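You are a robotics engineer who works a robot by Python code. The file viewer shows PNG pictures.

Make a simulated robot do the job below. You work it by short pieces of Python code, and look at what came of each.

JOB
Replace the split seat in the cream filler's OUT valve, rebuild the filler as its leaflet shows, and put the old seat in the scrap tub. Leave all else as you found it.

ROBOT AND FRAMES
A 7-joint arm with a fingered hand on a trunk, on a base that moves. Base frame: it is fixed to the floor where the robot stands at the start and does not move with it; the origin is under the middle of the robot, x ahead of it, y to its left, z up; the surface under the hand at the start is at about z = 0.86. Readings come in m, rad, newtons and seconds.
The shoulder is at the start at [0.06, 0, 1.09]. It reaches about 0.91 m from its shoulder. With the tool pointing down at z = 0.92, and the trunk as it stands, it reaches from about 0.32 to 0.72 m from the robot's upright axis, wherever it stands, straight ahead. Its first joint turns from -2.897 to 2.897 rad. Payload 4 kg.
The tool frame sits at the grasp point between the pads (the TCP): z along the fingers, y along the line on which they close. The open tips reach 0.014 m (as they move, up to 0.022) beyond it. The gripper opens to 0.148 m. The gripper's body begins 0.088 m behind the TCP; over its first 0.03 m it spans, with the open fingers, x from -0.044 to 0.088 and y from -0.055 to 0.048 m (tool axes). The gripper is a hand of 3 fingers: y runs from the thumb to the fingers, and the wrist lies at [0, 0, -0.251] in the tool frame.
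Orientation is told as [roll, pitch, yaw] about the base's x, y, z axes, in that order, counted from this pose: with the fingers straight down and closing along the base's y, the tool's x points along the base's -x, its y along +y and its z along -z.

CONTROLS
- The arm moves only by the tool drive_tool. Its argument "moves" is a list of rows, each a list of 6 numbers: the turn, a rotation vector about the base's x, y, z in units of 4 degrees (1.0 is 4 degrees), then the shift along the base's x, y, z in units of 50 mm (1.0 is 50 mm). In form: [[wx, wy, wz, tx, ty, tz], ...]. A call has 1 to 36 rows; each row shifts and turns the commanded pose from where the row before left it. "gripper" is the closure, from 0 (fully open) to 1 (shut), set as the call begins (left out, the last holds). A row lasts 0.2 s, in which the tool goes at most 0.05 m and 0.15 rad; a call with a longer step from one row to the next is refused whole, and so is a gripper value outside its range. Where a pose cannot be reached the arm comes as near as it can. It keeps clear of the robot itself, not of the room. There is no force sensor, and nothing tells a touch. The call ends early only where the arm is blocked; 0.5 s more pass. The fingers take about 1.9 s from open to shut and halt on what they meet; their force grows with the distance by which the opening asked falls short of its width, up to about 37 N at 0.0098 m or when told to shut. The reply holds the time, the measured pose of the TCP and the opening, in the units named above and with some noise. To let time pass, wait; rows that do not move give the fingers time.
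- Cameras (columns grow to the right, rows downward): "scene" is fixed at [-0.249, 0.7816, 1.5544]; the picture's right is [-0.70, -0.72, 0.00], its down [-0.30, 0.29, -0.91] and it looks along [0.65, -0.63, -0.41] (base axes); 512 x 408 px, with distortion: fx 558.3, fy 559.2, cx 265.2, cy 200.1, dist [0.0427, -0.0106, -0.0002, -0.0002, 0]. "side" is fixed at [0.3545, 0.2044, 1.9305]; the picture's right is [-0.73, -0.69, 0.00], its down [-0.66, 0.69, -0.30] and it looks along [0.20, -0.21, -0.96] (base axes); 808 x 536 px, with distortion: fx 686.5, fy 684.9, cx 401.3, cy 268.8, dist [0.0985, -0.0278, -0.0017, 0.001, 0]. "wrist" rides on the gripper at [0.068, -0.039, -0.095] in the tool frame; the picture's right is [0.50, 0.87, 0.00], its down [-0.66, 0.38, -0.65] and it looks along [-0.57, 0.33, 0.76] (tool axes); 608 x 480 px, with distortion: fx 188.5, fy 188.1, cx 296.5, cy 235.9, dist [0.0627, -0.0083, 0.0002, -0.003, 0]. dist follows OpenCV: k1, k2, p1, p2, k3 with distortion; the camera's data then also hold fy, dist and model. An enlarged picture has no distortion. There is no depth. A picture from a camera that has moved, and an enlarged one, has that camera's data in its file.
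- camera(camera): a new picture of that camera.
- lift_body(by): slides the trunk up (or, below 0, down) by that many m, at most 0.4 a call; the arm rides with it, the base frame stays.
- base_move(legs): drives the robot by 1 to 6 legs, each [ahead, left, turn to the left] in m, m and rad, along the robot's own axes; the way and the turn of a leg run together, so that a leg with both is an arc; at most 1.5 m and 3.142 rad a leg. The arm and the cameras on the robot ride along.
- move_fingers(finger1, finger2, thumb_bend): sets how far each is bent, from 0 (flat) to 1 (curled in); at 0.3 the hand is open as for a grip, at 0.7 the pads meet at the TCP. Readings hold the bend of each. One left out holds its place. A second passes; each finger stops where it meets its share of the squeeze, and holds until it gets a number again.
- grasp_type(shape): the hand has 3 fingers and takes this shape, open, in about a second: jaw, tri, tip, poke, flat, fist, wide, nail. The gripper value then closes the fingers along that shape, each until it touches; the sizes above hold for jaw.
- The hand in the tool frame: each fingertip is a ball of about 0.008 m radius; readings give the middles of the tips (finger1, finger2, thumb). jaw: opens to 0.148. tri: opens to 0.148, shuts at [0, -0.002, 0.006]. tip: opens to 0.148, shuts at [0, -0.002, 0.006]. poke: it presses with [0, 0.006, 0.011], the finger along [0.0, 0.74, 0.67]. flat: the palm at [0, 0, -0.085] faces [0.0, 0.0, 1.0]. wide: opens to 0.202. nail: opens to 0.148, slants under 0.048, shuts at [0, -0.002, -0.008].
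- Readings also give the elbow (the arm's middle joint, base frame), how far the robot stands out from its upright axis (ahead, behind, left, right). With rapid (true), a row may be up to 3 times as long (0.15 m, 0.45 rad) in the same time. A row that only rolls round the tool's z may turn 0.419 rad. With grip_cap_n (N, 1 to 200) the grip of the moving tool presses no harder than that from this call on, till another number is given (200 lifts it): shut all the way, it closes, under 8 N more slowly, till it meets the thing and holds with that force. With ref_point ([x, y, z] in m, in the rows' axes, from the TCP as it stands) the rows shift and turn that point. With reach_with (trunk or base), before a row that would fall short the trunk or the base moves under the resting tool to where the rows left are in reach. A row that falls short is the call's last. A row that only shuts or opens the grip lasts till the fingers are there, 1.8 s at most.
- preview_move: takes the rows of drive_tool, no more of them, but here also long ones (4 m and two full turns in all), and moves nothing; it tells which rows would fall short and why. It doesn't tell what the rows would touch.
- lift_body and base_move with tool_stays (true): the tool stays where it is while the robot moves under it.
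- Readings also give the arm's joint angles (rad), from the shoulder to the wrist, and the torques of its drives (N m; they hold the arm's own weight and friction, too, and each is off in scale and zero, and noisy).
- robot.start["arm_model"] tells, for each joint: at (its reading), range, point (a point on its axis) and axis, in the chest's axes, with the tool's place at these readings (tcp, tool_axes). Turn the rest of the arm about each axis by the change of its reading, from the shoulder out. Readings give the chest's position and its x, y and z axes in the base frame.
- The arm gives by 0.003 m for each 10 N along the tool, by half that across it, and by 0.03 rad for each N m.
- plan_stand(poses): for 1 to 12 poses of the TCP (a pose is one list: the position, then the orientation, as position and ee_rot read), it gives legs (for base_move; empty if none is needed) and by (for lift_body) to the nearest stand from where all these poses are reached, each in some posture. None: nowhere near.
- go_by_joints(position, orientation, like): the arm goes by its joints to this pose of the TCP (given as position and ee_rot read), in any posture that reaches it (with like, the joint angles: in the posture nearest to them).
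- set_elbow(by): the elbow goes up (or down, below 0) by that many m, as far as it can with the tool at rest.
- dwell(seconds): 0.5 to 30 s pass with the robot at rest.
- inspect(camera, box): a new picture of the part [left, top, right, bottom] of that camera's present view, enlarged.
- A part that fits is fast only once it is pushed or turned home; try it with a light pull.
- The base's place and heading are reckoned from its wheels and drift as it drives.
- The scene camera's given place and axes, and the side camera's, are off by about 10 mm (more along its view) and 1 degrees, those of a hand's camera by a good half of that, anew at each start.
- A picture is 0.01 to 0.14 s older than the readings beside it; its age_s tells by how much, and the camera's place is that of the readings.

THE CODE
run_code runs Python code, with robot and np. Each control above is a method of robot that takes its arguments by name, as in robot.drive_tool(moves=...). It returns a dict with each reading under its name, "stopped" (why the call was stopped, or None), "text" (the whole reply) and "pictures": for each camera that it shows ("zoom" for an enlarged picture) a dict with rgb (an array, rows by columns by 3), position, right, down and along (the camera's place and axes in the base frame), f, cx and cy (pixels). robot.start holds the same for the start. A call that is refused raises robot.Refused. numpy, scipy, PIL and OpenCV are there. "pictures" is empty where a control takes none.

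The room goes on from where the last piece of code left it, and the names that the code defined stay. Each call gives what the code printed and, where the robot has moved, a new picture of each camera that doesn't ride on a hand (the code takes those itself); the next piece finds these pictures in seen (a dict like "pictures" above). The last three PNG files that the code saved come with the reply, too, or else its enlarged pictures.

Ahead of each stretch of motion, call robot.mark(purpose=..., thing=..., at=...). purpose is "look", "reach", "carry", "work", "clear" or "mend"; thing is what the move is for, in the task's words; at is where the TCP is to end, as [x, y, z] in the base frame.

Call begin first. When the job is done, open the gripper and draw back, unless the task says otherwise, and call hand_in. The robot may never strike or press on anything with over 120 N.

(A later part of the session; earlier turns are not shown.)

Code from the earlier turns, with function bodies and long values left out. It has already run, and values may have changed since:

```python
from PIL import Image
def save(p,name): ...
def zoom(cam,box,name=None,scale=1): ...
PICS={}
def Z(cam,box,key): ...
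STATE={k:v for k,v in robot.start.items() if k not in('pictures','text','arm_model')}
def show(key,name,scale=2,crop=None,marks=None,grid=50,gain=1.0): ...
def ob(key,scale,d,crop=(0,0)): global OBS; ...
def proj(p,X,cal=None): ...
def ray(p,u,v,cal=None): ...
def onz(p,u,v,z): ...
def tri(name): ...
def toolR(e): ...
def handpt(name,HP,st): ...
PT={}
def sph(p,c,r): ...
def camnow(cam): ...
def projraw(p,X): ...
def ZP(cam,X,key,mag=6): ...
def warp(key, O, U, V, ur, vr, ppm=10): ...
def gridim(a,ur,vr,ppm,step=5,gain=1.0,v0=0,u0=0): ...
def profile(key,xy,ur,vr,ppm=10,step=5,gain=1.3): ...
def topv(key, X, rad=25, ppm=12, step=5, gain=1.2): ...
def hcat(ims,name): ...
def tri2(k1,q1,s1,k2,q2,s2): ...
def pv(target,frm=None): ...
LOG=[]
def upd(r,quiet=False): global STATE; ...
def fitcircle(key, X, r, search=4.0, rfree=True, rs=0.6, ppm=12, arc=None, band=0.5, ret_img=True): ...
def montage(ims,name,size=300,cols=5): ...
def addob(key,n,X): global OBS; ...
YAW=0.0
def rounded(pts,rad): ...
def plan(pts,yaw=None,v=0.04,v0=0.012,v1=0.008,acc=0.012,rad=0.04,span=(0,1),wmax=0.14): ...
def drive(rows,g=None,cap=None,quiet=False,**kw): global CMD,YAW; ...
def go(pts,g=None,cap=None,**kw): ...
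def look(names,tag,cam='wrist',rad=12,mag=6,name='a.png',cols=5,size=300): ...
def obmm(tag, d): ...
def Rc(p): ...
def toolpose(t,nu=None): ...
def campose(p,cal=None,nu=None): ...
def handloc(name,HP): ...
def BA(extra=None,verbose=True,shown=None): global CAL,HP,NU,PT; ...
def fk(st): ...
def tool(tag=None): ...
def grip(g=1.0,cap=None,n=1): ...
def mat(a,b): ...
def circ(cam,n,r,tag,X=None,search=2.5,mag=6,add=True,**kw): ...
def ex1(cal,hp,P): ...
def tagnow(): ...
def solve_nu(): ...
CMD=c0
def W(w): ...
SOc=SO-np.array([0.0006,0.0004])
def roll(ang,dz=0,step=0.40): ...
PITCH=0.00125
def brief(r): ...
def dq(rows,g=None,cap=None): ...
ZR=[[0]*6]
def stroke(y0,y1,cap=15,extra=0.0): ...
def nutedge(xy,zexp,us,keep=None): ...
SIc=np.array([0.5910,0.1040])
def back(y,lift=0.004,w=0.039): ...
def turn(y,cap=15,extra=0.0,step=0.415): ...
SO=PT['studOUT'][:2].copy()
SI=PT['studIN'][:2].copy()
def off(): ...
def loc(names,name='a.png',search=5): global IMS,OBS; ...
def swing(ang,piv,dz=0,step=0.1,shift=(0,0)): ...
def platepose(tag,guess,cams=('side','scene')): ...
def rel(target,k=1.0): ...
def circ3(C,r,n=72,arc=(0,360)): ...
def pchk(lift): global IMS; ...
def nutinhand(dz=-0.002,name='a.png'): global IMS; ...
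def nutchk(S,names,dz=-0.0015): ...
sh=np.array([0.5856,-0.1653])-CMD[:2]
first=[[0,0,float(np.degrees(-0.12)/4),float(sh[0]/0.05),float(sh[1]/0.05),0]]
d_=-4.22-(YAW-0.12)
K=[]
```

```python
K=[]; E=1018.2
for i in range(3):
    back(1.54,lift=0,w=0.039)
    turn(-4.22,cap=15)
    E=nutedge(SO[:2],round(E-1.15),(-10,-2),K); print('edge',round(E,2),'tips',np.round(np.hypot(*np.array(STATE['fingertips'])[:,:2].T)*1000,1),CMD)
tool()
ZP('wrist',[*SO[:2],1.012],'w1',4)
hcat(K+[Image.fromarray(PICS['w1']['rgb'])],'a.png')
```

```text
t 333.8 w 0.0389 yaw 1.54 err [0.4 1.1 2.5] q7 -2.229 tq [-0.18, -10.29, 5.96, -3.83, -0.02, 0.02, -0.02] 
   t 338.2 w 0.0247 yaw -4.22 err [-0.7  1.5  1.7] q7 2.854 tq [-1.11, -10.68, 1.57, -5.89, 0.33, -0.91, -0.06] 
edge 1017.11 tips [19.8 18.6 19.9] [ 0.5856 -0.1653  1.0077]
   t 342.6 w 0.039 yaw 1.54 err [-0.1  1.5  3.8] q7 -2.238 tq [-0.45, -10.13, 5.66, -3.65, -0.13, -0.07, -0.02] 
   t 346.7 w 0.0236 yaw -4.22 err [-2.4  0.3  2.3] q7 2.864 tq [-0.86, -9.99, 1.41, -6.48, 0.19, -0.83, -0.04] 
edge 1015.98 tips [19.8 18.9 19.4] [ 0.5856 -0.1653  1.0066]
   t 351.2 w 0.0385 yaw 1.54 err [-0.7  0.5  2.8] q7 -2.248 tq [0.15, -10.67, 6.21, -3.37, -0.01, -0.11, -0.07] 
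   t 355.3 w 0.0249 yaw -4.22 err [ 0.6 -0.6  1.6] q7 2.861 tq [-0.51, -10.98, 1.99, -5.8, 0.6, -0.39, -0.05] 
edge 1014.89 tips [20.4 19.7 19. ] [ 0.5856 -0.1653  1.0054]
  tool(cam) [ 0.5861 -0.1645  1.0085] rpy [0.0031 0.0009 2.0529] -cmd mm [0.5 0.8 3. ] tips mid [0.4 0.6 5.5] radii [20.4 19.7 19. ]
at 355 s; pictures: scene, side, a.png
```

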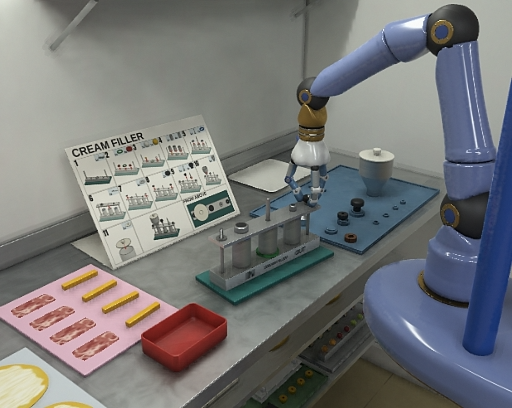

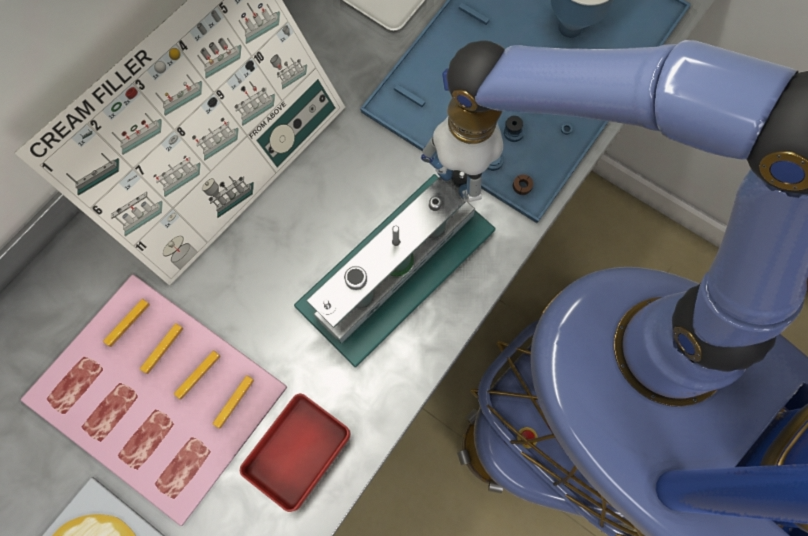

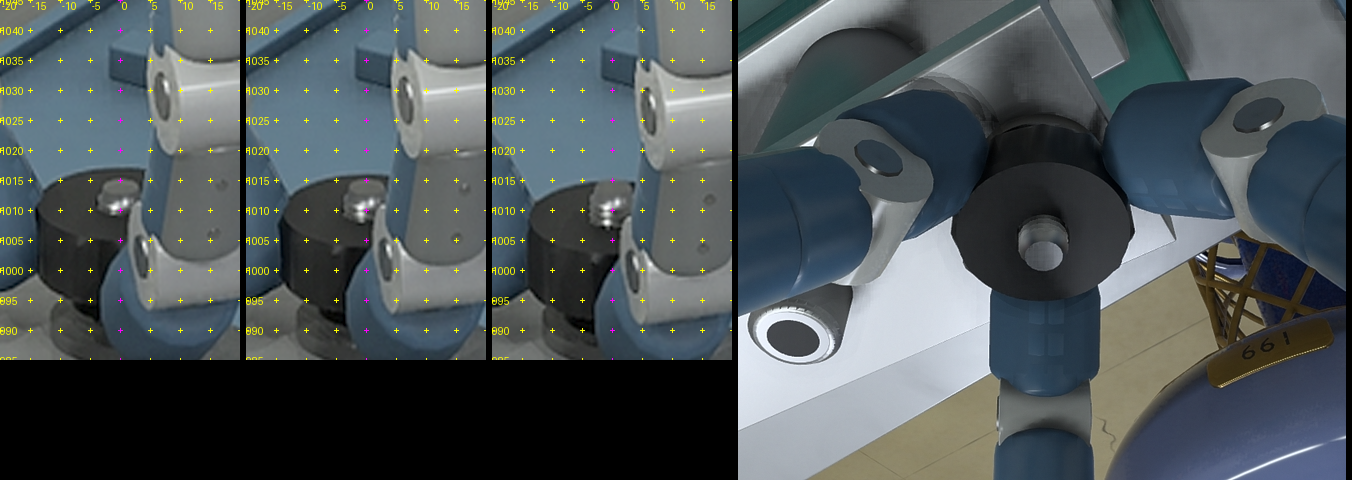

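```python
for s in LOG:
    if 50<s['time_s']<63: print(s['time_s'],s['position'],round(s['yaw'],2) if 'yaw' in s else None,s['ee_rot'][2],s['gripper_width'],s['joint torques'][6])
def yerr(): return round(float((STATE['ee_rot'][2]-YAW+np.pi)%(2*np.pi)-np.pi),3)
back(1.8,lift=0,w=0.039)
turn(-0.9,cap=15)
K=[]; print('yerr',yerr()); 
E=[nutedge(SO[:2],1014,u,K if i==0 else None) for i,u in enumerate([(-10,-5),(5,10)])]; print(E)
IMS=[]; P=platepose(tagnow()+'pp',{n:PT[n] for n in('col','spig')})
ZP('wrist',[*SO[:2],1.012],'w1',4)
hcat(K+[Image.fromarray(PICS['w1']['rgb'])],'a.png')
```

```text
52.8 [0.5863, -0.1639, 1.0357] -1.4 -1.403 0.0433 -0.05
53.8 [0.5856, -0.1648, 1.0095] -1.4 -1.401 0.0433 -0.11
55.1 [0.5856, -0.165, 1.0092] -1.4 -1.401 0.0268 -0.02
58.1 [0.5864, -0.1649, 1.0087] 1.4 1.4 0.0264 -0.05
62.7 [0.5848, -0.1659, 1.0085] -4.22 2.06 0.0405 0.0
   t 360.1 w 0.0398 yaw 1.8 err [0.2 1.  1. ] q7 -2.475 tq [-0.14, -10.04, 5.84, -3.06, -0.18, -0.12, -0.02] 
   t 363.2 w 0.025 yaw -0.9 err [ 0.5 -1.4  0.6] q7 -0.244 tq [-1.84, -8.24, 4.17, -4.95, 0.93, 0.07, 0.04] 
yerr -0.015
[1014.3953066682523, 1014.4610910924495]
   col [0.591  0.0494 1.0039] vs home mm [ 0.3 -0.1  0.3] miss 0.05
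   spig [ 0.5879 -0.1107  1.0036] vs home mm [-0.2 -0.1 -0. ] miss 0.08
   centre-FC mm [ 0.08 -0.27] lift 0.2 yaw -0.0028 tilt -0.0017
at 363 s; pictures: scene, side, a.png
```

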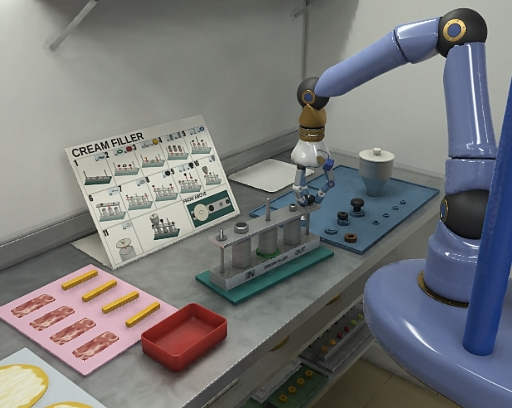

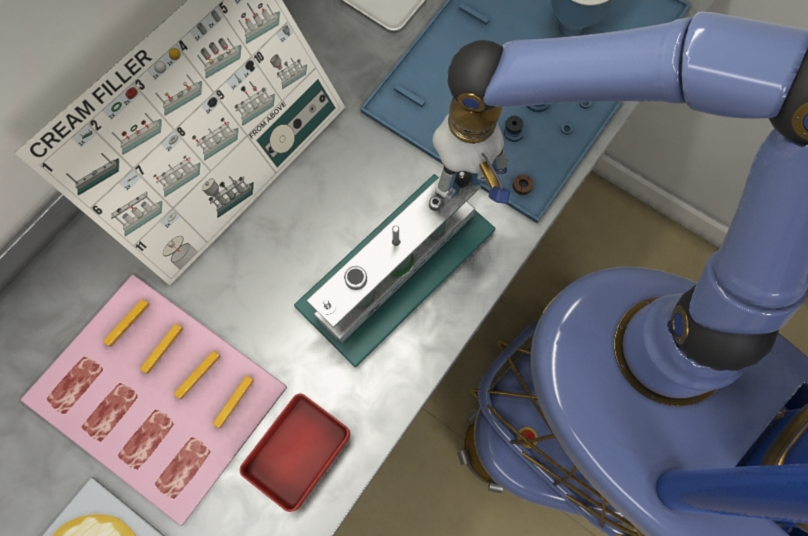

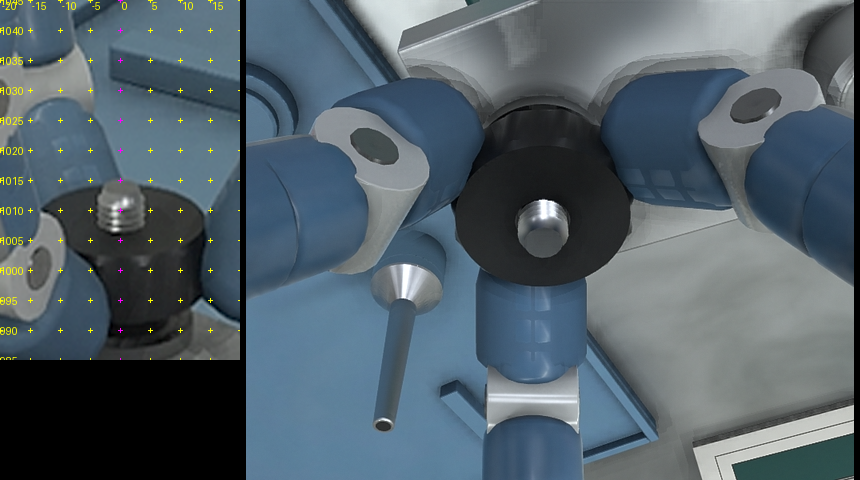

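```python
def snug(a,S,zexp,cap=None,name='a.png'):
    ZP('wrist',[*S[:2],1.008],'w0',5)
    r=dq(roll(a,step=0.2),g=1.0 if cap else None,cap=cap)
    print('yerr',yerr(),'tips',np.round(np.array(STATE['fingertips'])*1000,1).tolist())
    K=[]; E=[round(nutedge(S[:2],zexp,u,K if i==0 else None),2) for i,u in enumerate([(-10,-5),(5,10)])]; print('edge',E)
    P=platepose(tagnow()+'pp',{n:PT[n] for n in('col','spig')})
    ZP('wrist',[*S[:2],1.008],'w1',5)
    f=lambda k:Image.fromarray((255*(PICS[k]['rgb']/255.)**0.6).astype(np.uint8))
    hcat(K+[f('w0'),f('w1')],name)
snug(-0.8,SO,1014)
```

```text
t 364.6 w 0.0249 yaw -1.7 err [-0.4 -0.4  0.2] q7 0.476 tq [-2.4, -9.68, 4.06, -6.16, 1.06, -1.09, 0.02] 
yerr -0.01 tips [[18.3, 10.8, 4.9], [-16.5, 9.4, 6.2], [-0.6, -19.3, 4.6]]
edge [1014.2, 1014.31]
   col [0.5901 0.0494 1.0044] vs home mm [-0.6 -0.1  0.9] miss 0.05
   spig [ 0.5879 -0.1107  1.0037] vs home mm [-0.1 -0.2  0. ] miss 0.08
   centre-FC mm [-0.35 -0.32] lift 0.5 yaw 0.0033 tilt -0.0046
at 365 s; pictures: scene, side, a.png
```

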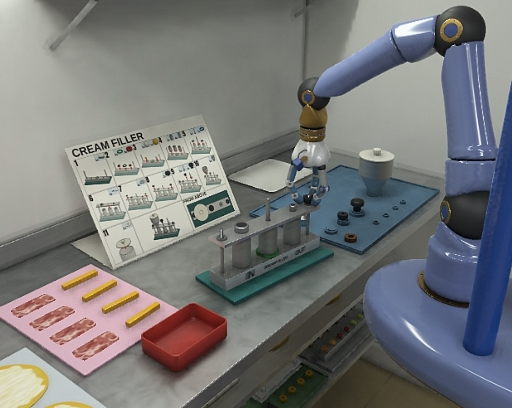

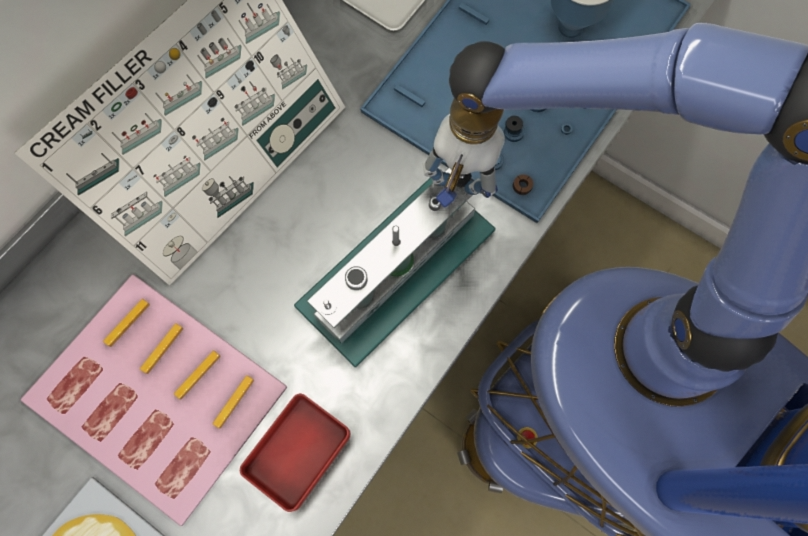

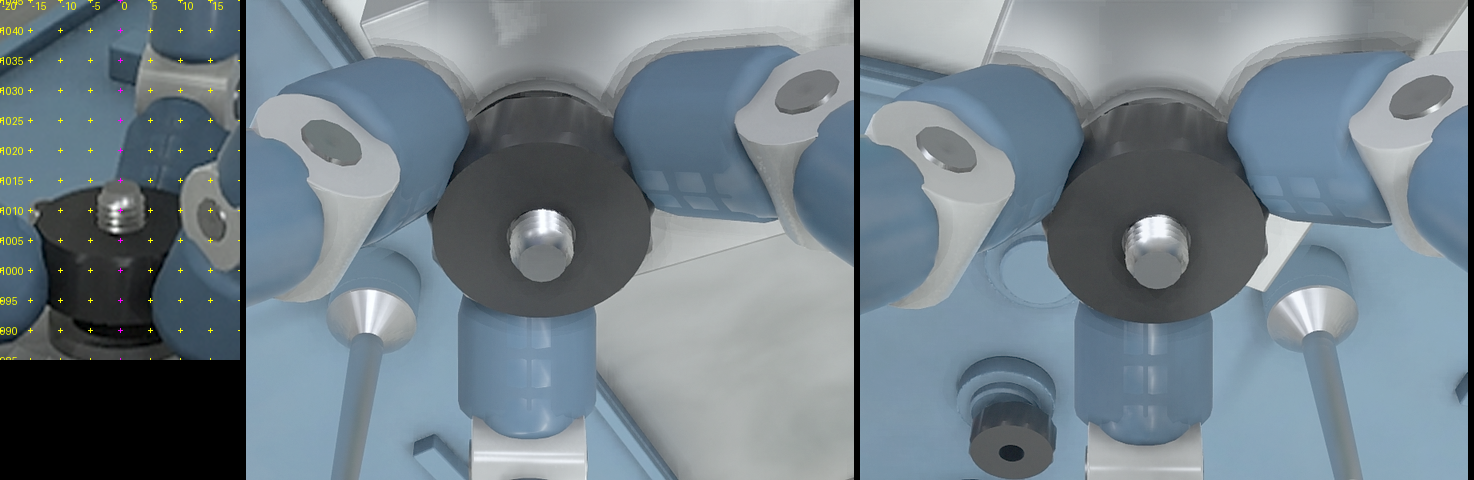

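```python
snug(-0.6,SO,1014)
```

```text
t 365.7 w 0.0244 yaw -2.3 err [-1.8 -0.7  1.2] q7 1.03 tq [-1.54, -10.34, 3.13, -6.95, 0.7, -1.34, 0.02] 
yerr -0.01 tips [[17.0, 11.5, 5.1], [-16.5, 9.4, 6.2], [-0.6, -19.3, 4.6]]
edge [1014.08, 1016.04]
   col [0.5904 0.0493 1.0046] vs home mm [-0.2 -0.2  1.1] miss 0.05
   spig [ 0.5882 -0.1108  1.0036] vs home mm [ 0.2 -0.2 -0. ] miss 0.07
   centre-FC mm [ 0.  -0.4] lift 0.6 yaw 0.003 tilt -0.0059
at 366 s; pictures: scene, side, a.png
```

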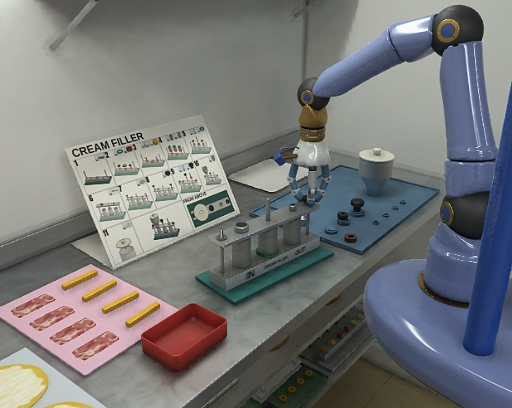

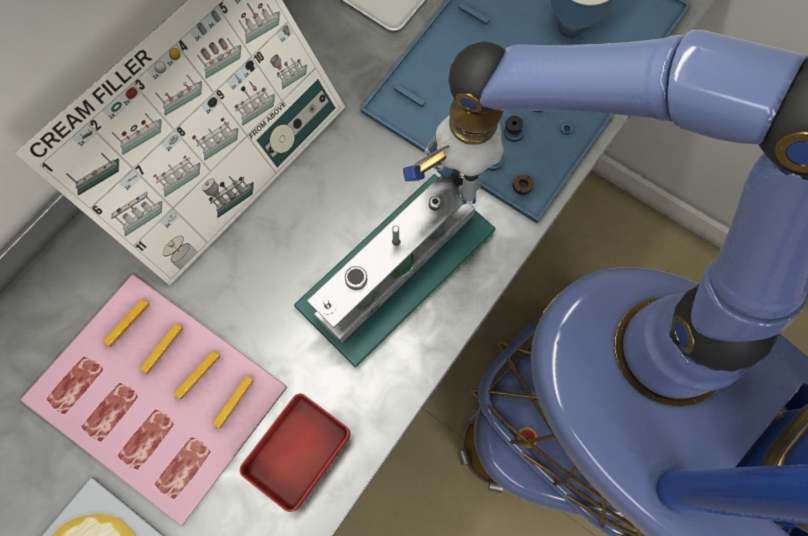

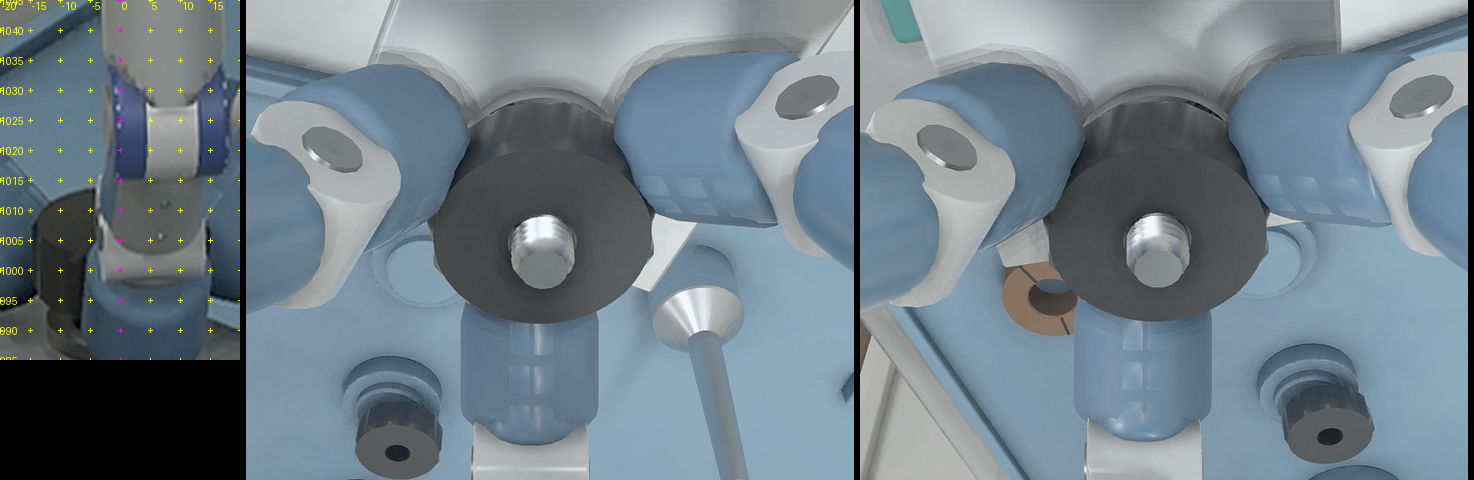

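```python
snug(-0.9,SO,1014)
```

```text
t 367.5 w 0.0243 yaw -3.2 err [-1.1 -0.6  1.5] q7 1.878 tq [0.68, -11.42, 1.31, -7.55, -0.17, -1.38, -0.03] 
yerr -0.007 tips [[16.6, 11.2, 6.3], [-15.9, 10.3, 5.9], [-0.2, -18.2, 5.5]]
edge [1013.93, 1014.01]
   col [0.5914 0.0491 1.0055] vs home mm [ 0.7 -0.4  2. ] miss 0.07
   spig [ 0.5885 -0.111   1.0037] vs home mm [ 0.5 -0.4  0.1] miss 0.08
   centre-FC mm [ 0.62 -0.59] lift 1.1 yaw -0.0013 tilt -0.0112
at 367 s; pictures: scene, side, a.png
```

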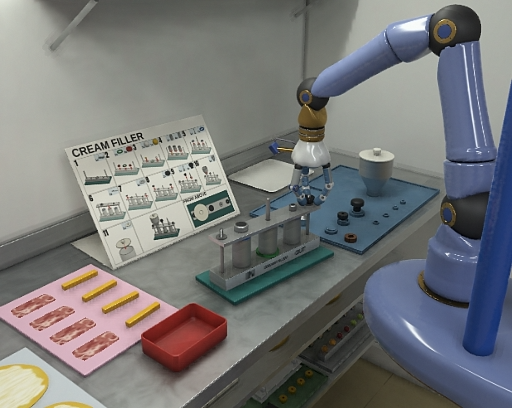

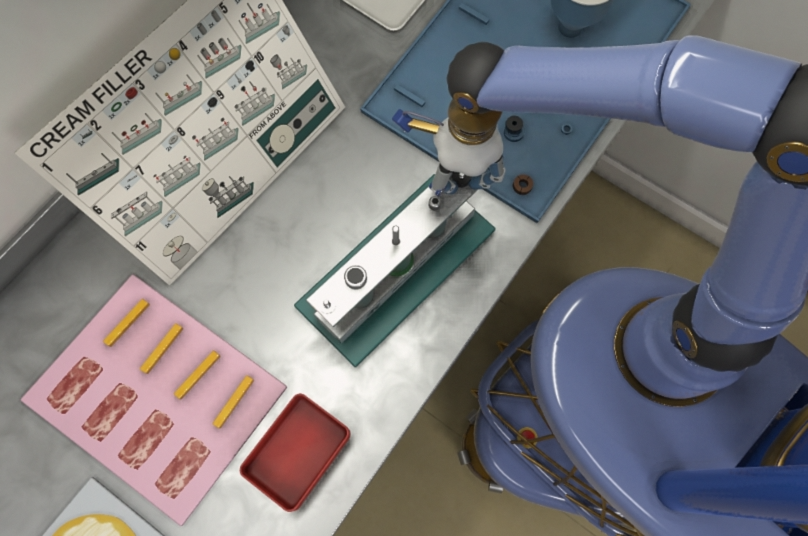

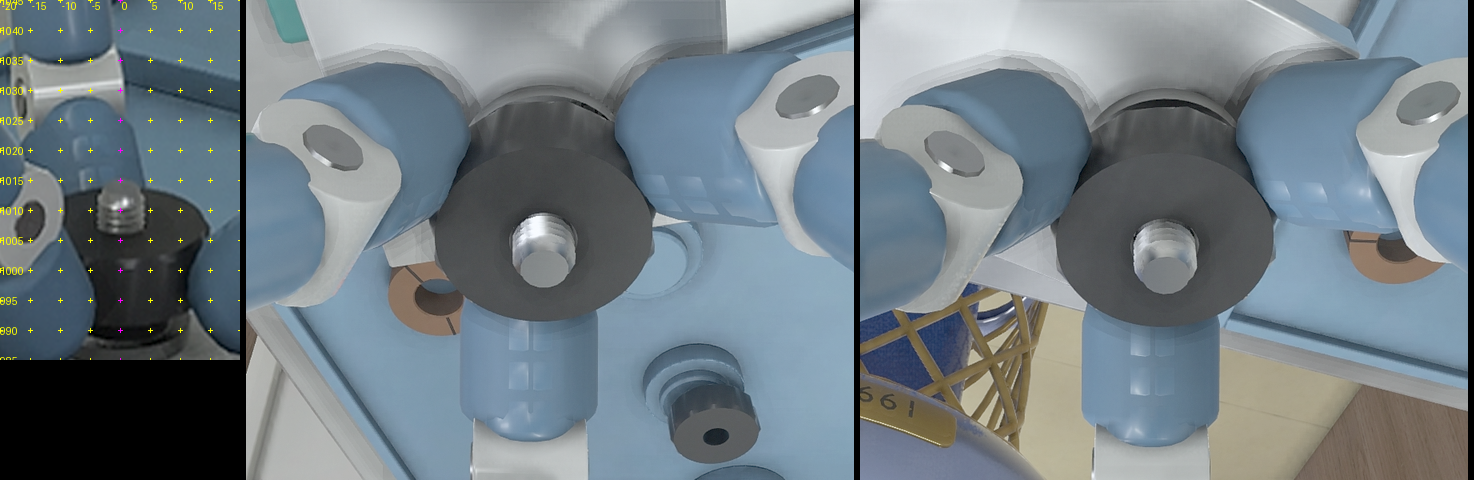

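```python
r=dq(roll(0.95,step=0.35))
K=[]; print('edge',[round(nutedge(SO[:2],1014,u,K if i==0 else None),2) for i,u in enumerate([(-10,-5),(5,10)])])
P=platepose(tagnow()+'pp',{n:PT[n] for n in('col','spig')})
robot.mark(purpose='clear',thing='nut',at=[0.587,-0.165,1.04])
r=drive(ZR+ZR+plan([CMD+[0,0,0.03]],v=0.02,v0=0.006,v1=0.02),g=W(0.044))
NB=np.array([0.6152,-0.3403,0.897])
robot.mark(purpose='reach',thing='nut',at=[0.615,-0.340,0.899])
rows=plan([[CMD[0],CMD[1],1.055],[0.614,-0.3408,1.045],[0.614,-0.3408,0.922]],yaw=0.3,v=0.04,v0=0.012,v1=0.006,rad=0.04,span=(0,0.9))
t=robot.preview_move(moves=rows)['text']; print(len(rows),t)
if 'every row is in reach' in t:
    r=drive(rows)
    R,x=tool(); IMS=[]
    C=circ('wrist','nB',4.35,tagnow()+'w',X=NB,search=4,add=False,rs=0.3,ppm=16)
    print('nut - tool mm',np.round((C-x)*1000,2))
    ZP('wrist',NB,'b2',3); hcat(K+[IMS[0][1].resize((400,400)),Image.fromarray(PICS['b2']['rgb'])],'a.png')
```

```text
t 368.6 w 0.0239 yaw -2.25 err [-1.8 -0.6  2.1] q7 0.997 tq [-1.31, -9.88, 3.55, -7.65, 0.37, -1.42, -0.1] 
edge [1014.09, 1015.98]
   col [0.5911 0.0492 1.0046] vs home mm [ 0.5 -0.2  1.1] miss 0.05
   spig [ 0.5877 -0.1108  1.0036] vs home mm [-0.3 -0.3 -0. ] miss 0.07
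   centre-FC mm [ 0.1  -0.44] lift 0.6 yaw -0.0045 tilt -0.0064
t 370.8 pos [0.5851, -0.1656, 1.0372] rot [0.002, -0.001, -2.256] w 0.0456 stopped None
  tips [[0.0247, 0.0152, 0.0059], [-0.0257, 0.0148, 0.0057], [0.0008, -0.0302, 0.0055]] bend [0.58, 0.58, 0.58]
  q [0.607, 0.208, 0.791, 1.939, -0.171, 1.061, 0.939] tq [-0.32, -7.84, 1.34, -5.4, -0.14, -0.01, -0.01] chest [0.1413, -0.201, 1.0898]
  cmd [ 0.5856 -0.1653  1.0349] -2.25 err mm [-0.5 -0.3  2.3]
23 every row is in reach
fingertips at the last pose, as now bent (base frame): [[0.586, -0.333, 0.918], [0.635, -0.318, 0.918], [0.623, -0.369, 0.918]]
t 375.7 pos [0.6151, -0.34, 0.9236] rot [0.002, 0.003, 0.292] w 0.0456 stopped None
  tips [[0.0247, 0.0152, 0.0059], [-0.0257, 0.0148, 0.0057], [0.0008, -0.0302, 0.0055]] bend [0.58, 0.58, 0.58]
  q [1.059, 0.675, 0.974, 1.892, -0.686, 0.955, -1.627] tq [0.1, -13.39, 4.22, -3.17, -0.04, -0.13, -0.06] chest [0.1416, -0.2011, 1.0894]
  cmd [ 0.614  -0.3408  0.922 ] 0.3 err mm [1.1 0.8 1.6]
  tool(cam) [ 0.6157 -0.3404  0.9236] rpy [-0.0002  0.0054  0.292 ] -cmd mm [1.7 0.4 1.6] tips mid [-0.1 -0.1  5.7] radii [29.  29.7 30.2]
w375.7_wnB [ 0.6145 -0.3425  0.897 ] d mm [-0.7  -2.19] r 4.29 inl 1.0
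nut - tool mm [ -1.2   -2.06 -26.63]
at 376 s; pictures: scene, side, a.png
```

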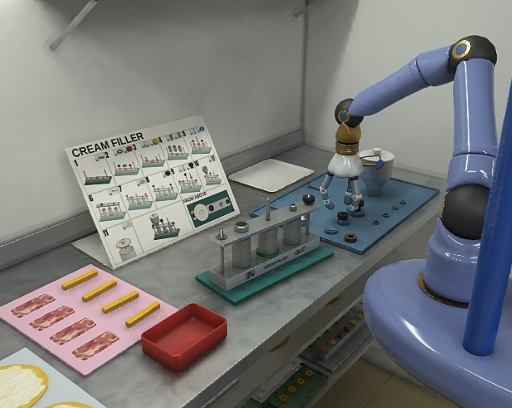

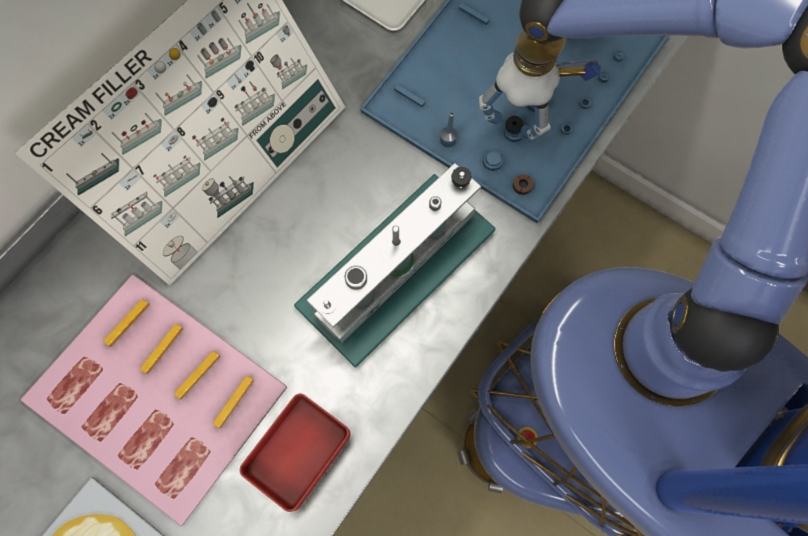

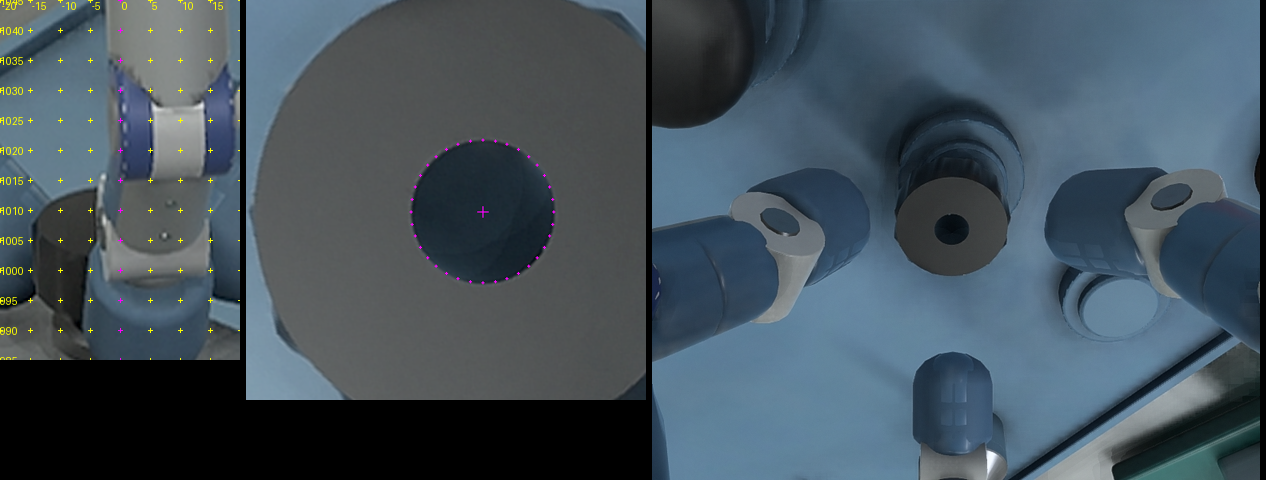

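```python
x=loc(['pegA','cupA','cupB'],name='c.png')
IMS=[]
C=circ('wrist','nB',4.35,tagnow()+'w',X=NB,search=4,add=False,rs=0.3,ppm=16)
Cs=circ('side','nB',4.35,tagnow()+'s',X=NB,search=4,add=False,rs=0.3,ppm=16)
print('nut - tool mm',np.round((C-x)*1000,2))
c=CMD+np.r_[np.clip((C-x)[:2],-0.002,0.002),0]; c[2]=0.8962
r=go([[c[0],c[1],0.915],c],v=0.012,v0=0.006,v1=0.003,acc=0.004,rad=0.003)
r=grip(1.0,15,n=2)
d=nutinhand()
```

```text
pegA d mm [-0.7  -0.99] r 12.21 inl 0.44
   cupA d mm [-0.74  0.4 ] r 5.95 inl 0.83
   cupB d mm [5. 5.] r 5.7 inl 0.0
  TRUE [ 0.6164 -0.3408  0.9236] rpy [-0.0002  0.0053  0.2922] -cmd mm [ 2.41 -0.01  1.57] nu [-0.  -0.1  0.2  0.7 -0.4 -0.1] res [-0.1  0. ]
w375.7_wnB [ 0.6152 -0.3429  0.897 ] d mm [-0.01 -2.59] r 4.29 inl 1.0
w375.7_snB [ 0.616  -0.3414  0.897 ] d mm [ 0.83 -1.13] r 4.31 inl 0.83
nut - tool mm [ -1.22  -2.08 -26.57]
t 377.0 pos [0.6124, -0.3432, 0.8973] rot [0.002, 0.005, 0.299] w 0.0456 stopped None
  tips [[0.0247, 0.0152, 0.0059], [-0.0257, 0.0148, 0.0057], [0.0008, -0.0302, 0.0055]] bend [0.58, 0.58, 0.58]
  q [1.044, 0.728, 0.944, 1.913, -0.752, 0.908, -1.592] tq [-0.21, -13.51, 4.36, -3.21, -0.05, -0.04, -0.04] chest [0.1416, -0.2011, 1.0896]
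  cmd [ 0.6128 -0.3428  0.8962] 0.3 err mm [-0.4 -0.4  1.1]
t 378.6 pos [0.6122, -0.3431, 0.8974] rot [0.002, 0.005, 0.299] w 0.0272 stopped None
  tips [[0.0163, 0.0084, 0.0051], [-0.0179, 0.0099, 0.0053], [0.0007, -0.0205, 0.0048]] bend [0.65, 0.63, 0.62]
  q [1.044, 0.728, 0.944, 1.913, -0.752, 0.908, -1.592] tq [0.02, -13.24, 4.34, -3.35, -0.04, -0.05, -0.09] chest [0.1415, -0.201, 1.0896]
  cmd [ 0.6128 -0.3428  0.8962] 0.3 err mm [-0.6 -0.3  1.2]
  tool(cam) [ 0.6147 -0.3418  0.8977] rpy [-0.0002  0.0043  0.301 ] -cmd mm [1.9 1.  1.5] tips mid [-0.3 -0.7  5.1] radii [18.3 20.5 20.5]
w378.6_wnh [ 0.6164 -0.3403  0.8957] d mm [1.71 1.53] r 4.38 inl 1.0
w378.6_wno [ 0.6164 -0.3403  0.8957] d mm [1.67 1.52] r 14.03 inl 0.76
nut hole - tool mm [ 1.71  1.53 -2.  ] [ 1.67  1.52 -2.  ]
at 379 s; pictures: scene, side, c.png, a.png
```

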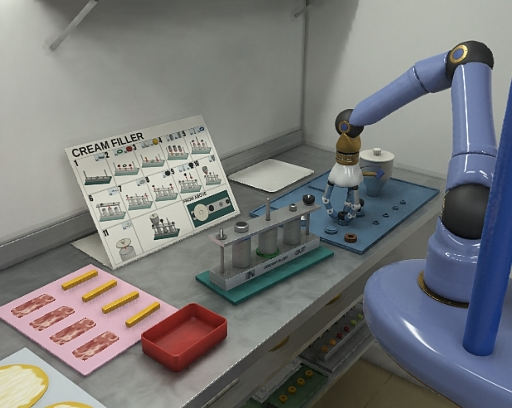

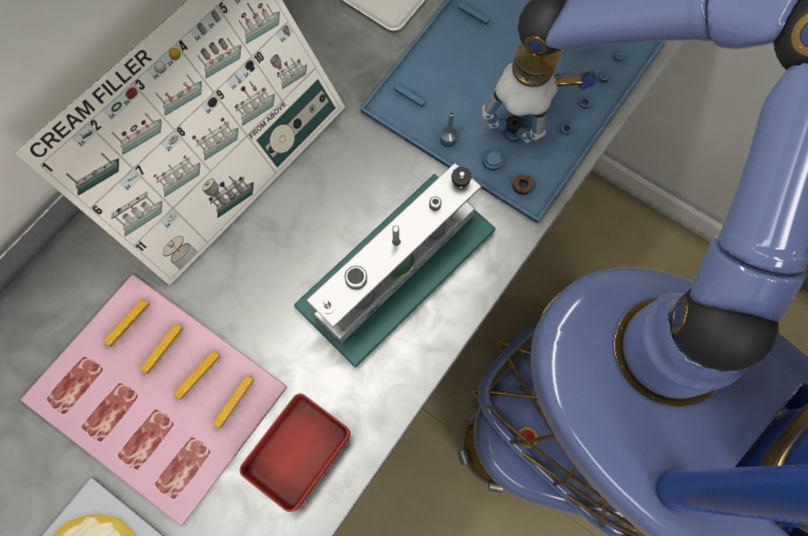

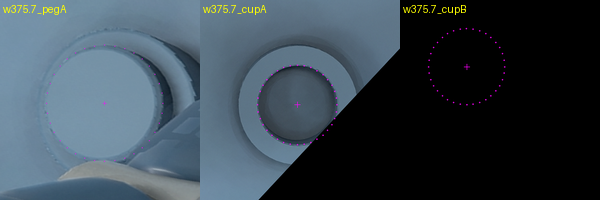

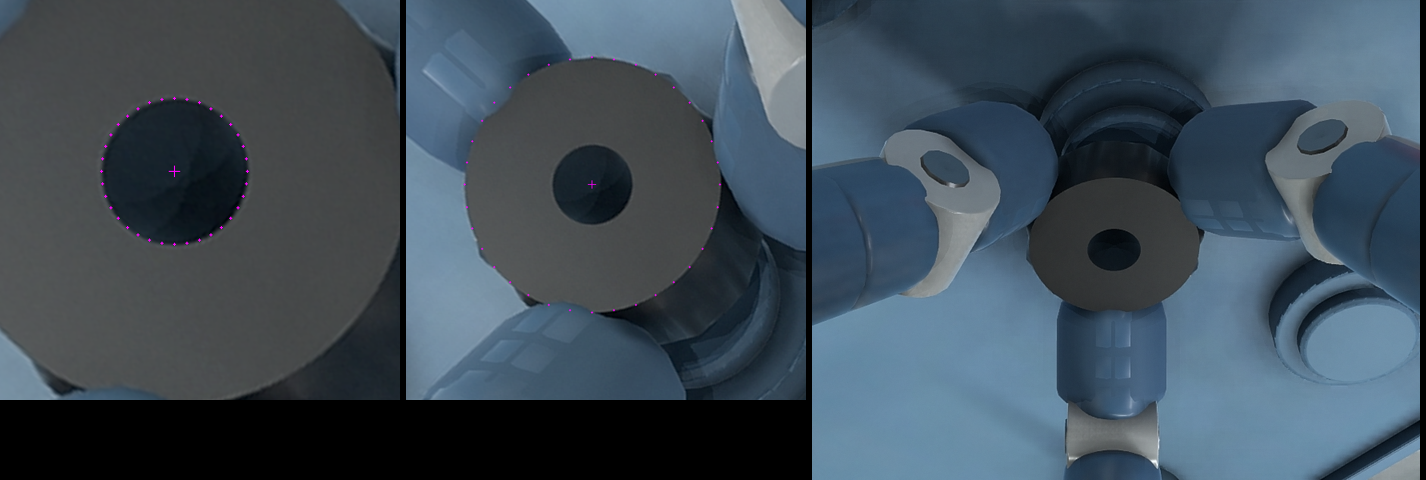

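```python
robot.mark(purpose='carry',thing='nut',at=[0.5916,0.1046,1.016])
rows=plan([[CMD[0],CMD[1],1.0],[0.62,-0.24,1.075],[0.62,0.0,1.075],[0.5922,0.1038,1.07],[0.5922,0.1038,1.035]],yaw=2.55,v=0.04,v0=0.008,v1=0.004,rad=0.035,span=(0.08,0.96))
t=robot.preview_move(moves=rows)['text']; print(len(rows),t)
if 'every row is in reach' in t:
    r=drive(rows)
    x,d=nutchk(SI,['col'],dz=-0.001)
```

```text
22 every row is in reach
fingertips at the last pose, as now bent (base frame): [[0.6, 0.088, 1.032], [0.572, 0.106, 1.032], [0.603, 0.121, 1.032]]
t 383.6 pos [0.5927, 0.1053, 1.0351] rot [0.003, -0.001, 2.547] w 0.0267 stopped None
  tips [[0.0163, 0.0084, 0.0051], [-0.0179, 0.0099, 0.0053], [0.0007, -0.0205, 0.0048]] bend [0.65, 0.63, 0.63]
  q [0.112, 0.885, 1.368, 1.491, -0.867, 1.47, -2.852] tq [-0.02, -14.16, 6.07, -3.4, -0.08, -0.07, -0.1] chest [0.1416, -0.2008, 1.0899]
  cmd [0.5922 0.1038 1.035 ] 2.55 err mm [0.5 1.5 0.1]
   col d mm [-1.51 -2.2 ] r 11.97 inl 0.58
  TRUE [0.5932 0.1052 1.0358] rpy [0.0028 0.0029 2.5493] -cmd mm [0.98 1.38 0.81] nu [ 0.2 -0.1  0.1  0.8  1.7 -1.1] res [-0.3 -0.2]
  tool(cam) [0.5932 0.1052 1.0358] rpy [0.0028 0.0029 2.5493] -cmd mm [1.  1.4 0.8] tips mid [-0.3 -0.7  5.1] radii [18.3 20.5 20.5]
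w383.6_wnh [0.5919 0.1054 1.0348] d mm [-1.27  0.26] r 4.31 inl 1.0
w383.6_wno [0.5919 0.1054 1.0348] d mm [-1.25  0.24] r 13.9 inl 0.69
nut hole - tool mm [-1.27  0.26 -1.  ] [-1.25  0.24 -1.  ]
nut vs stud mm [0.31 0.82] gap 4.4
at 384 s; pictures: scene, side, a.png, b.png
```

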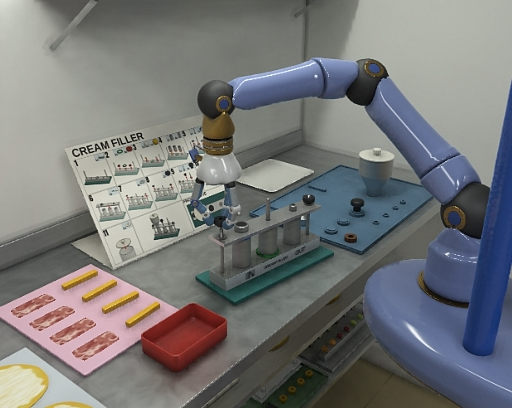

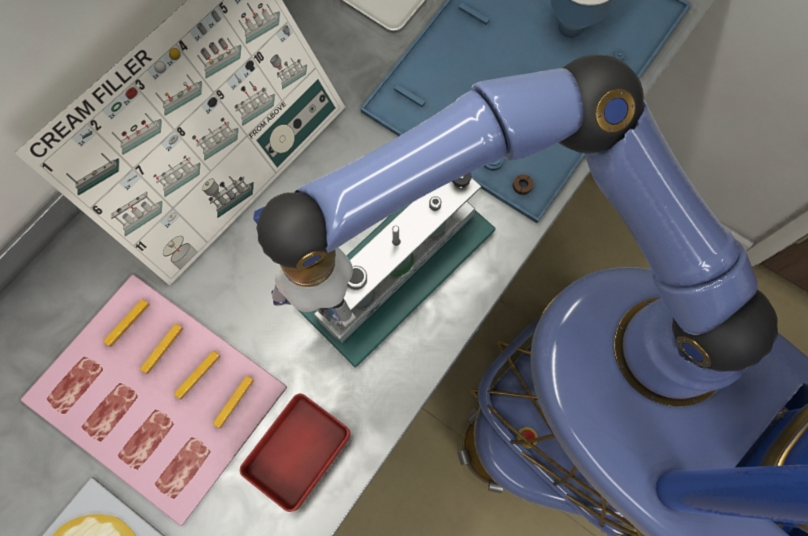

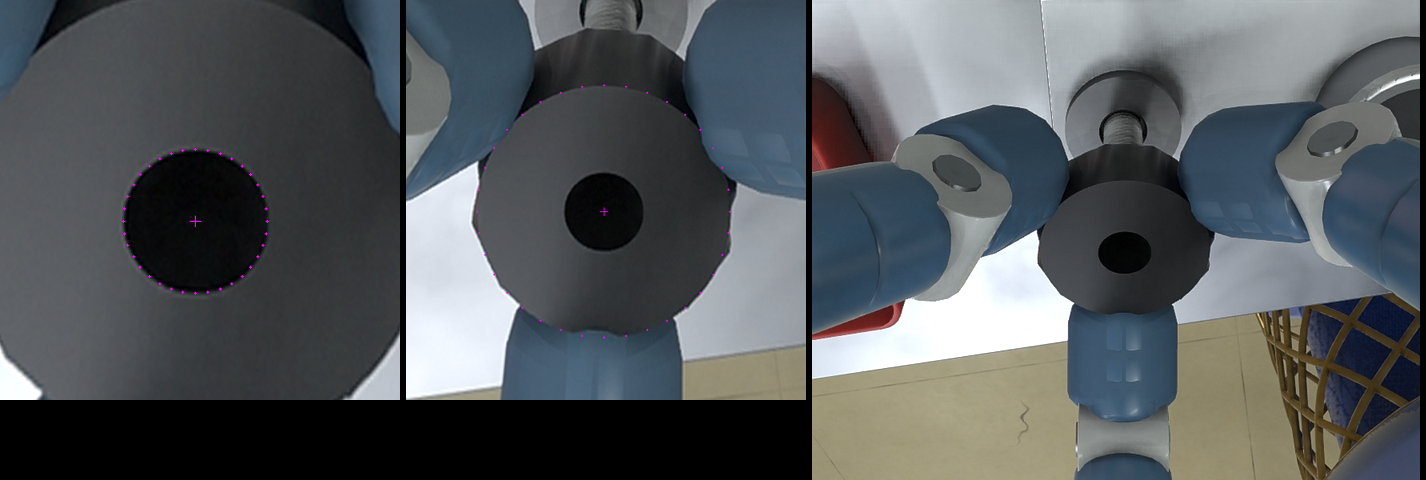

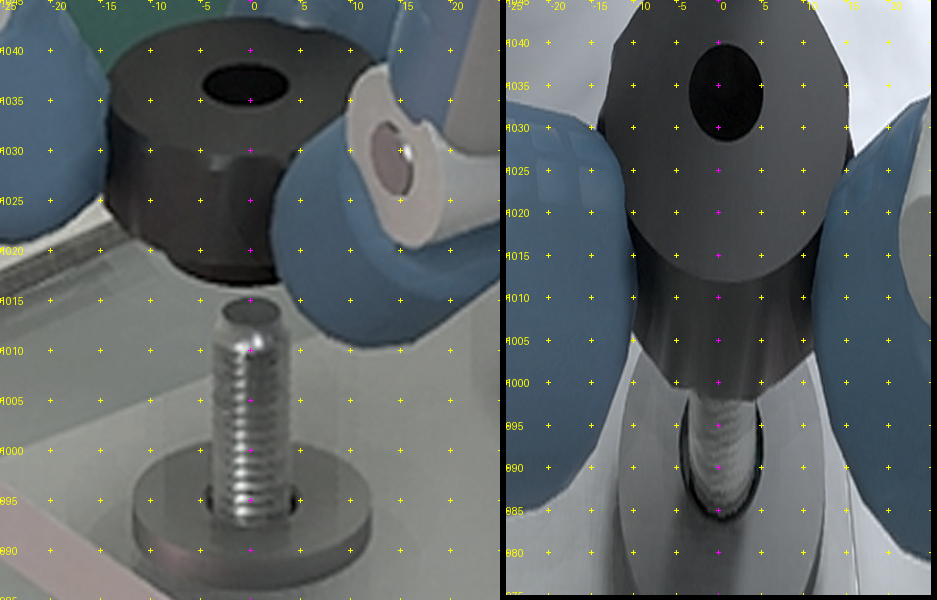

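```python
r=go([CMD+[-0.0004,-0.0003,-0.003],CMD+[-0.0004,-0.0003,-0.0245]],v=0.003,v0=0.002,v1=0.002,acc=0.001,rad=0.001)
x,d=nutchk(SI,['col'],dz=-0.001)
print('edge',[nutedge(SI[:2],1020,u) for u in((-10,-5),(5,10))])
```

```text
t 385.9 pos [0.5914, 0.1056, 1.0131] rot [0.003, 0.001, 2.547] w 0.0267 stopped None
  tips [[0.0163, 0.0084, 0.0051], [-0.0179, 0.0099, 0.0053], [0.0007, -0.0205, 0.0048]] bend [0.65, 0.64, 0.63]
  q [0.119, 0.918, 1.36, 1.534, -0.902, 1.429, -2.826] tq [1.09, -14.36, 5.45, -2.41, -0.15, 0.13, -0.09] chest [0.1414, -0.2008, 1.0898]
  cmd [0.5918 0.1035 1.0105] 2.55 err mm [-0.4  2.1  2.6]
   col d mm [ 2.61 -2.52] r 11.39 inl 0.39
  TRUE [0.5927 0.1036 1.0133] rpy [0.0031 0.003  2.5479] -cmd mm [0.88 0.11 2.82] nu [0. 0. 0. 0. 0. 0.] res []
  tool(cam) [0.5927 0.1036 1.0133] rpy [0.0031 0.003  2.5479] -cmd mm [0.9 0.1 2.8] tips mid [-0.3 -0.7  5.1] radii [18.3 20.5 20.5]
w385.9_wnh [0.5913 0.1036 1.0123] d mm [-1.41 -0.  ] r 4.36 inl 1.0
w385.9_wno [0.5913 0.1036 1.0123] d mm [-1.4   0.02] r 14.02 inl 0.73
nut hole - tool mm [-1.41 -0.   -1.  ] [-1.4   0.02 -1.  ]
nut vs stud mm [-0.32 -1.01] gap -18.1
edge [1020.3276554032037, 1020.311240290529]
at 386 s; pictures: scene, side, a.png, b.png
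```

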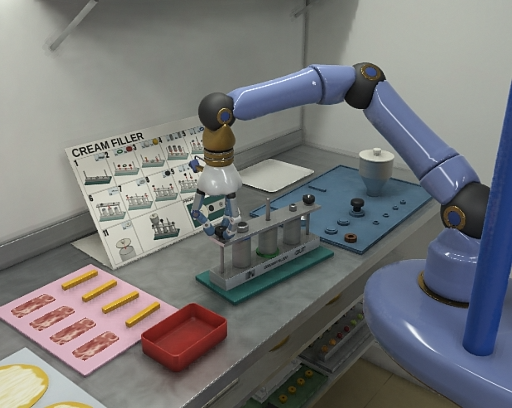

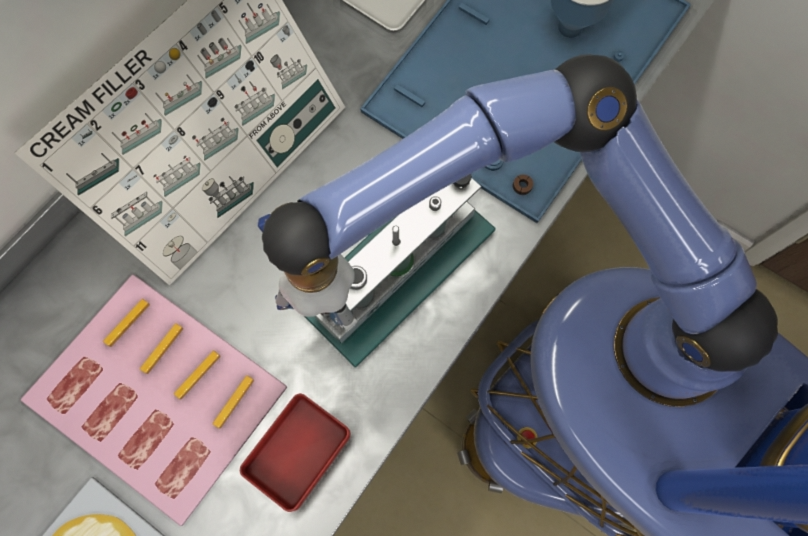

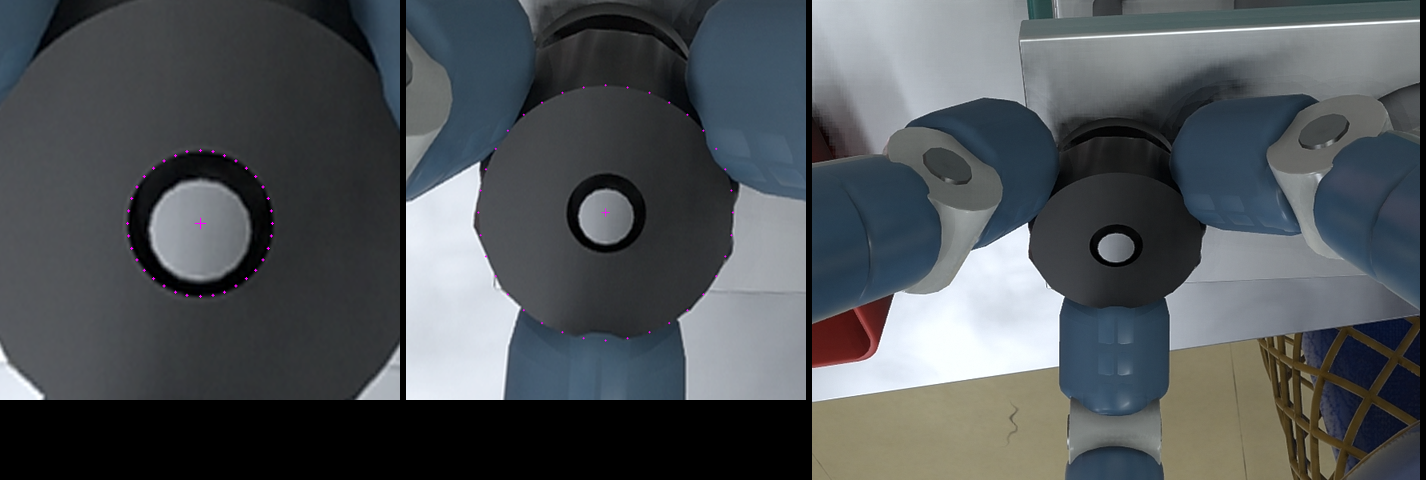

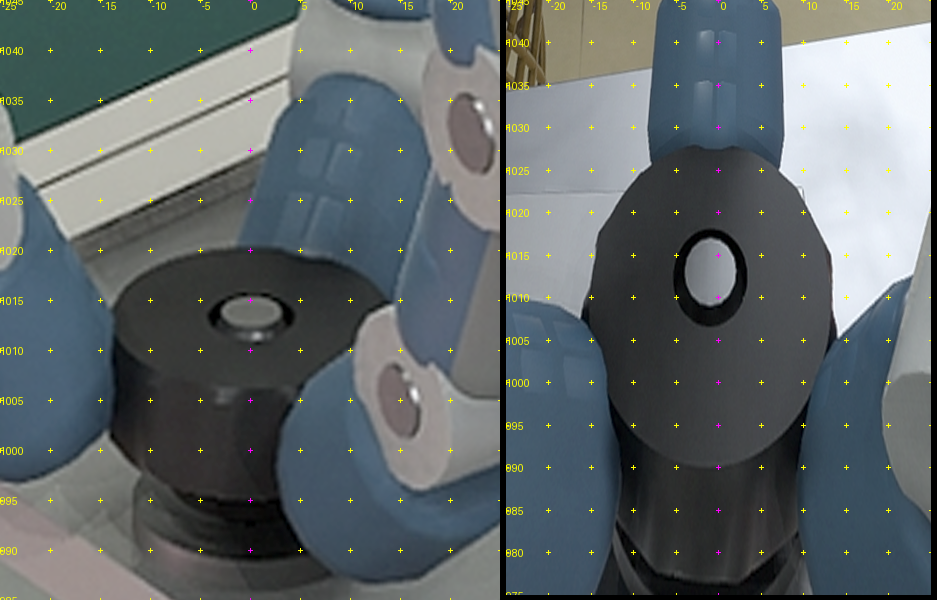

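```python
robot.mark(purpose='work',thing='nut',at=[0.5916,0.1046,1.011])
sh=np.array([0.5908,0.1037])-CMD[:2]
first=[[0,0,float(np.degrees(-0.12)/4),float(sh[0]/0.05),float(sh[1]/0.05),0]]
d_=-3.45-(YAW-0.12)
r=dq(first+roll(d_,dz=d_/(2*np.pi)*PITCH,step=0.415))
K=[]; E=[round(nutedge(SI[:2],1019,u,K if i==0 else None),2) for i,u in enumerate([(-10,-5),(5,10)])]; print('edge',E,CMD); tool()
ZP('wrist',[*SI[:2],1.012],'w1',4)
hcat(K+[Image.fromarray(PICS['w1']['rgb'])],'a.png')
```

```text
t 389.7 w 0.027 yaw -3.45 err [1.7 0.5 2. ] q7 2.594 tq [-1.16, -13.43, 1.5, -4.14, 0.42, 0.51, -0.06] 
edge [1019.14, 1019.26] [0.5908 0.1037 1.0093]
  tool(cam) [0.5927 0.1042 1.0116] rpy [-0.0037  0.0008  2.8261] -cmd mm [1.9 0.5 2.3] tips mid [-0.9 -0.2  5. ] radii [17.7 20.5 19.1]
at 390 s; pictures: scene, side, a.png
```

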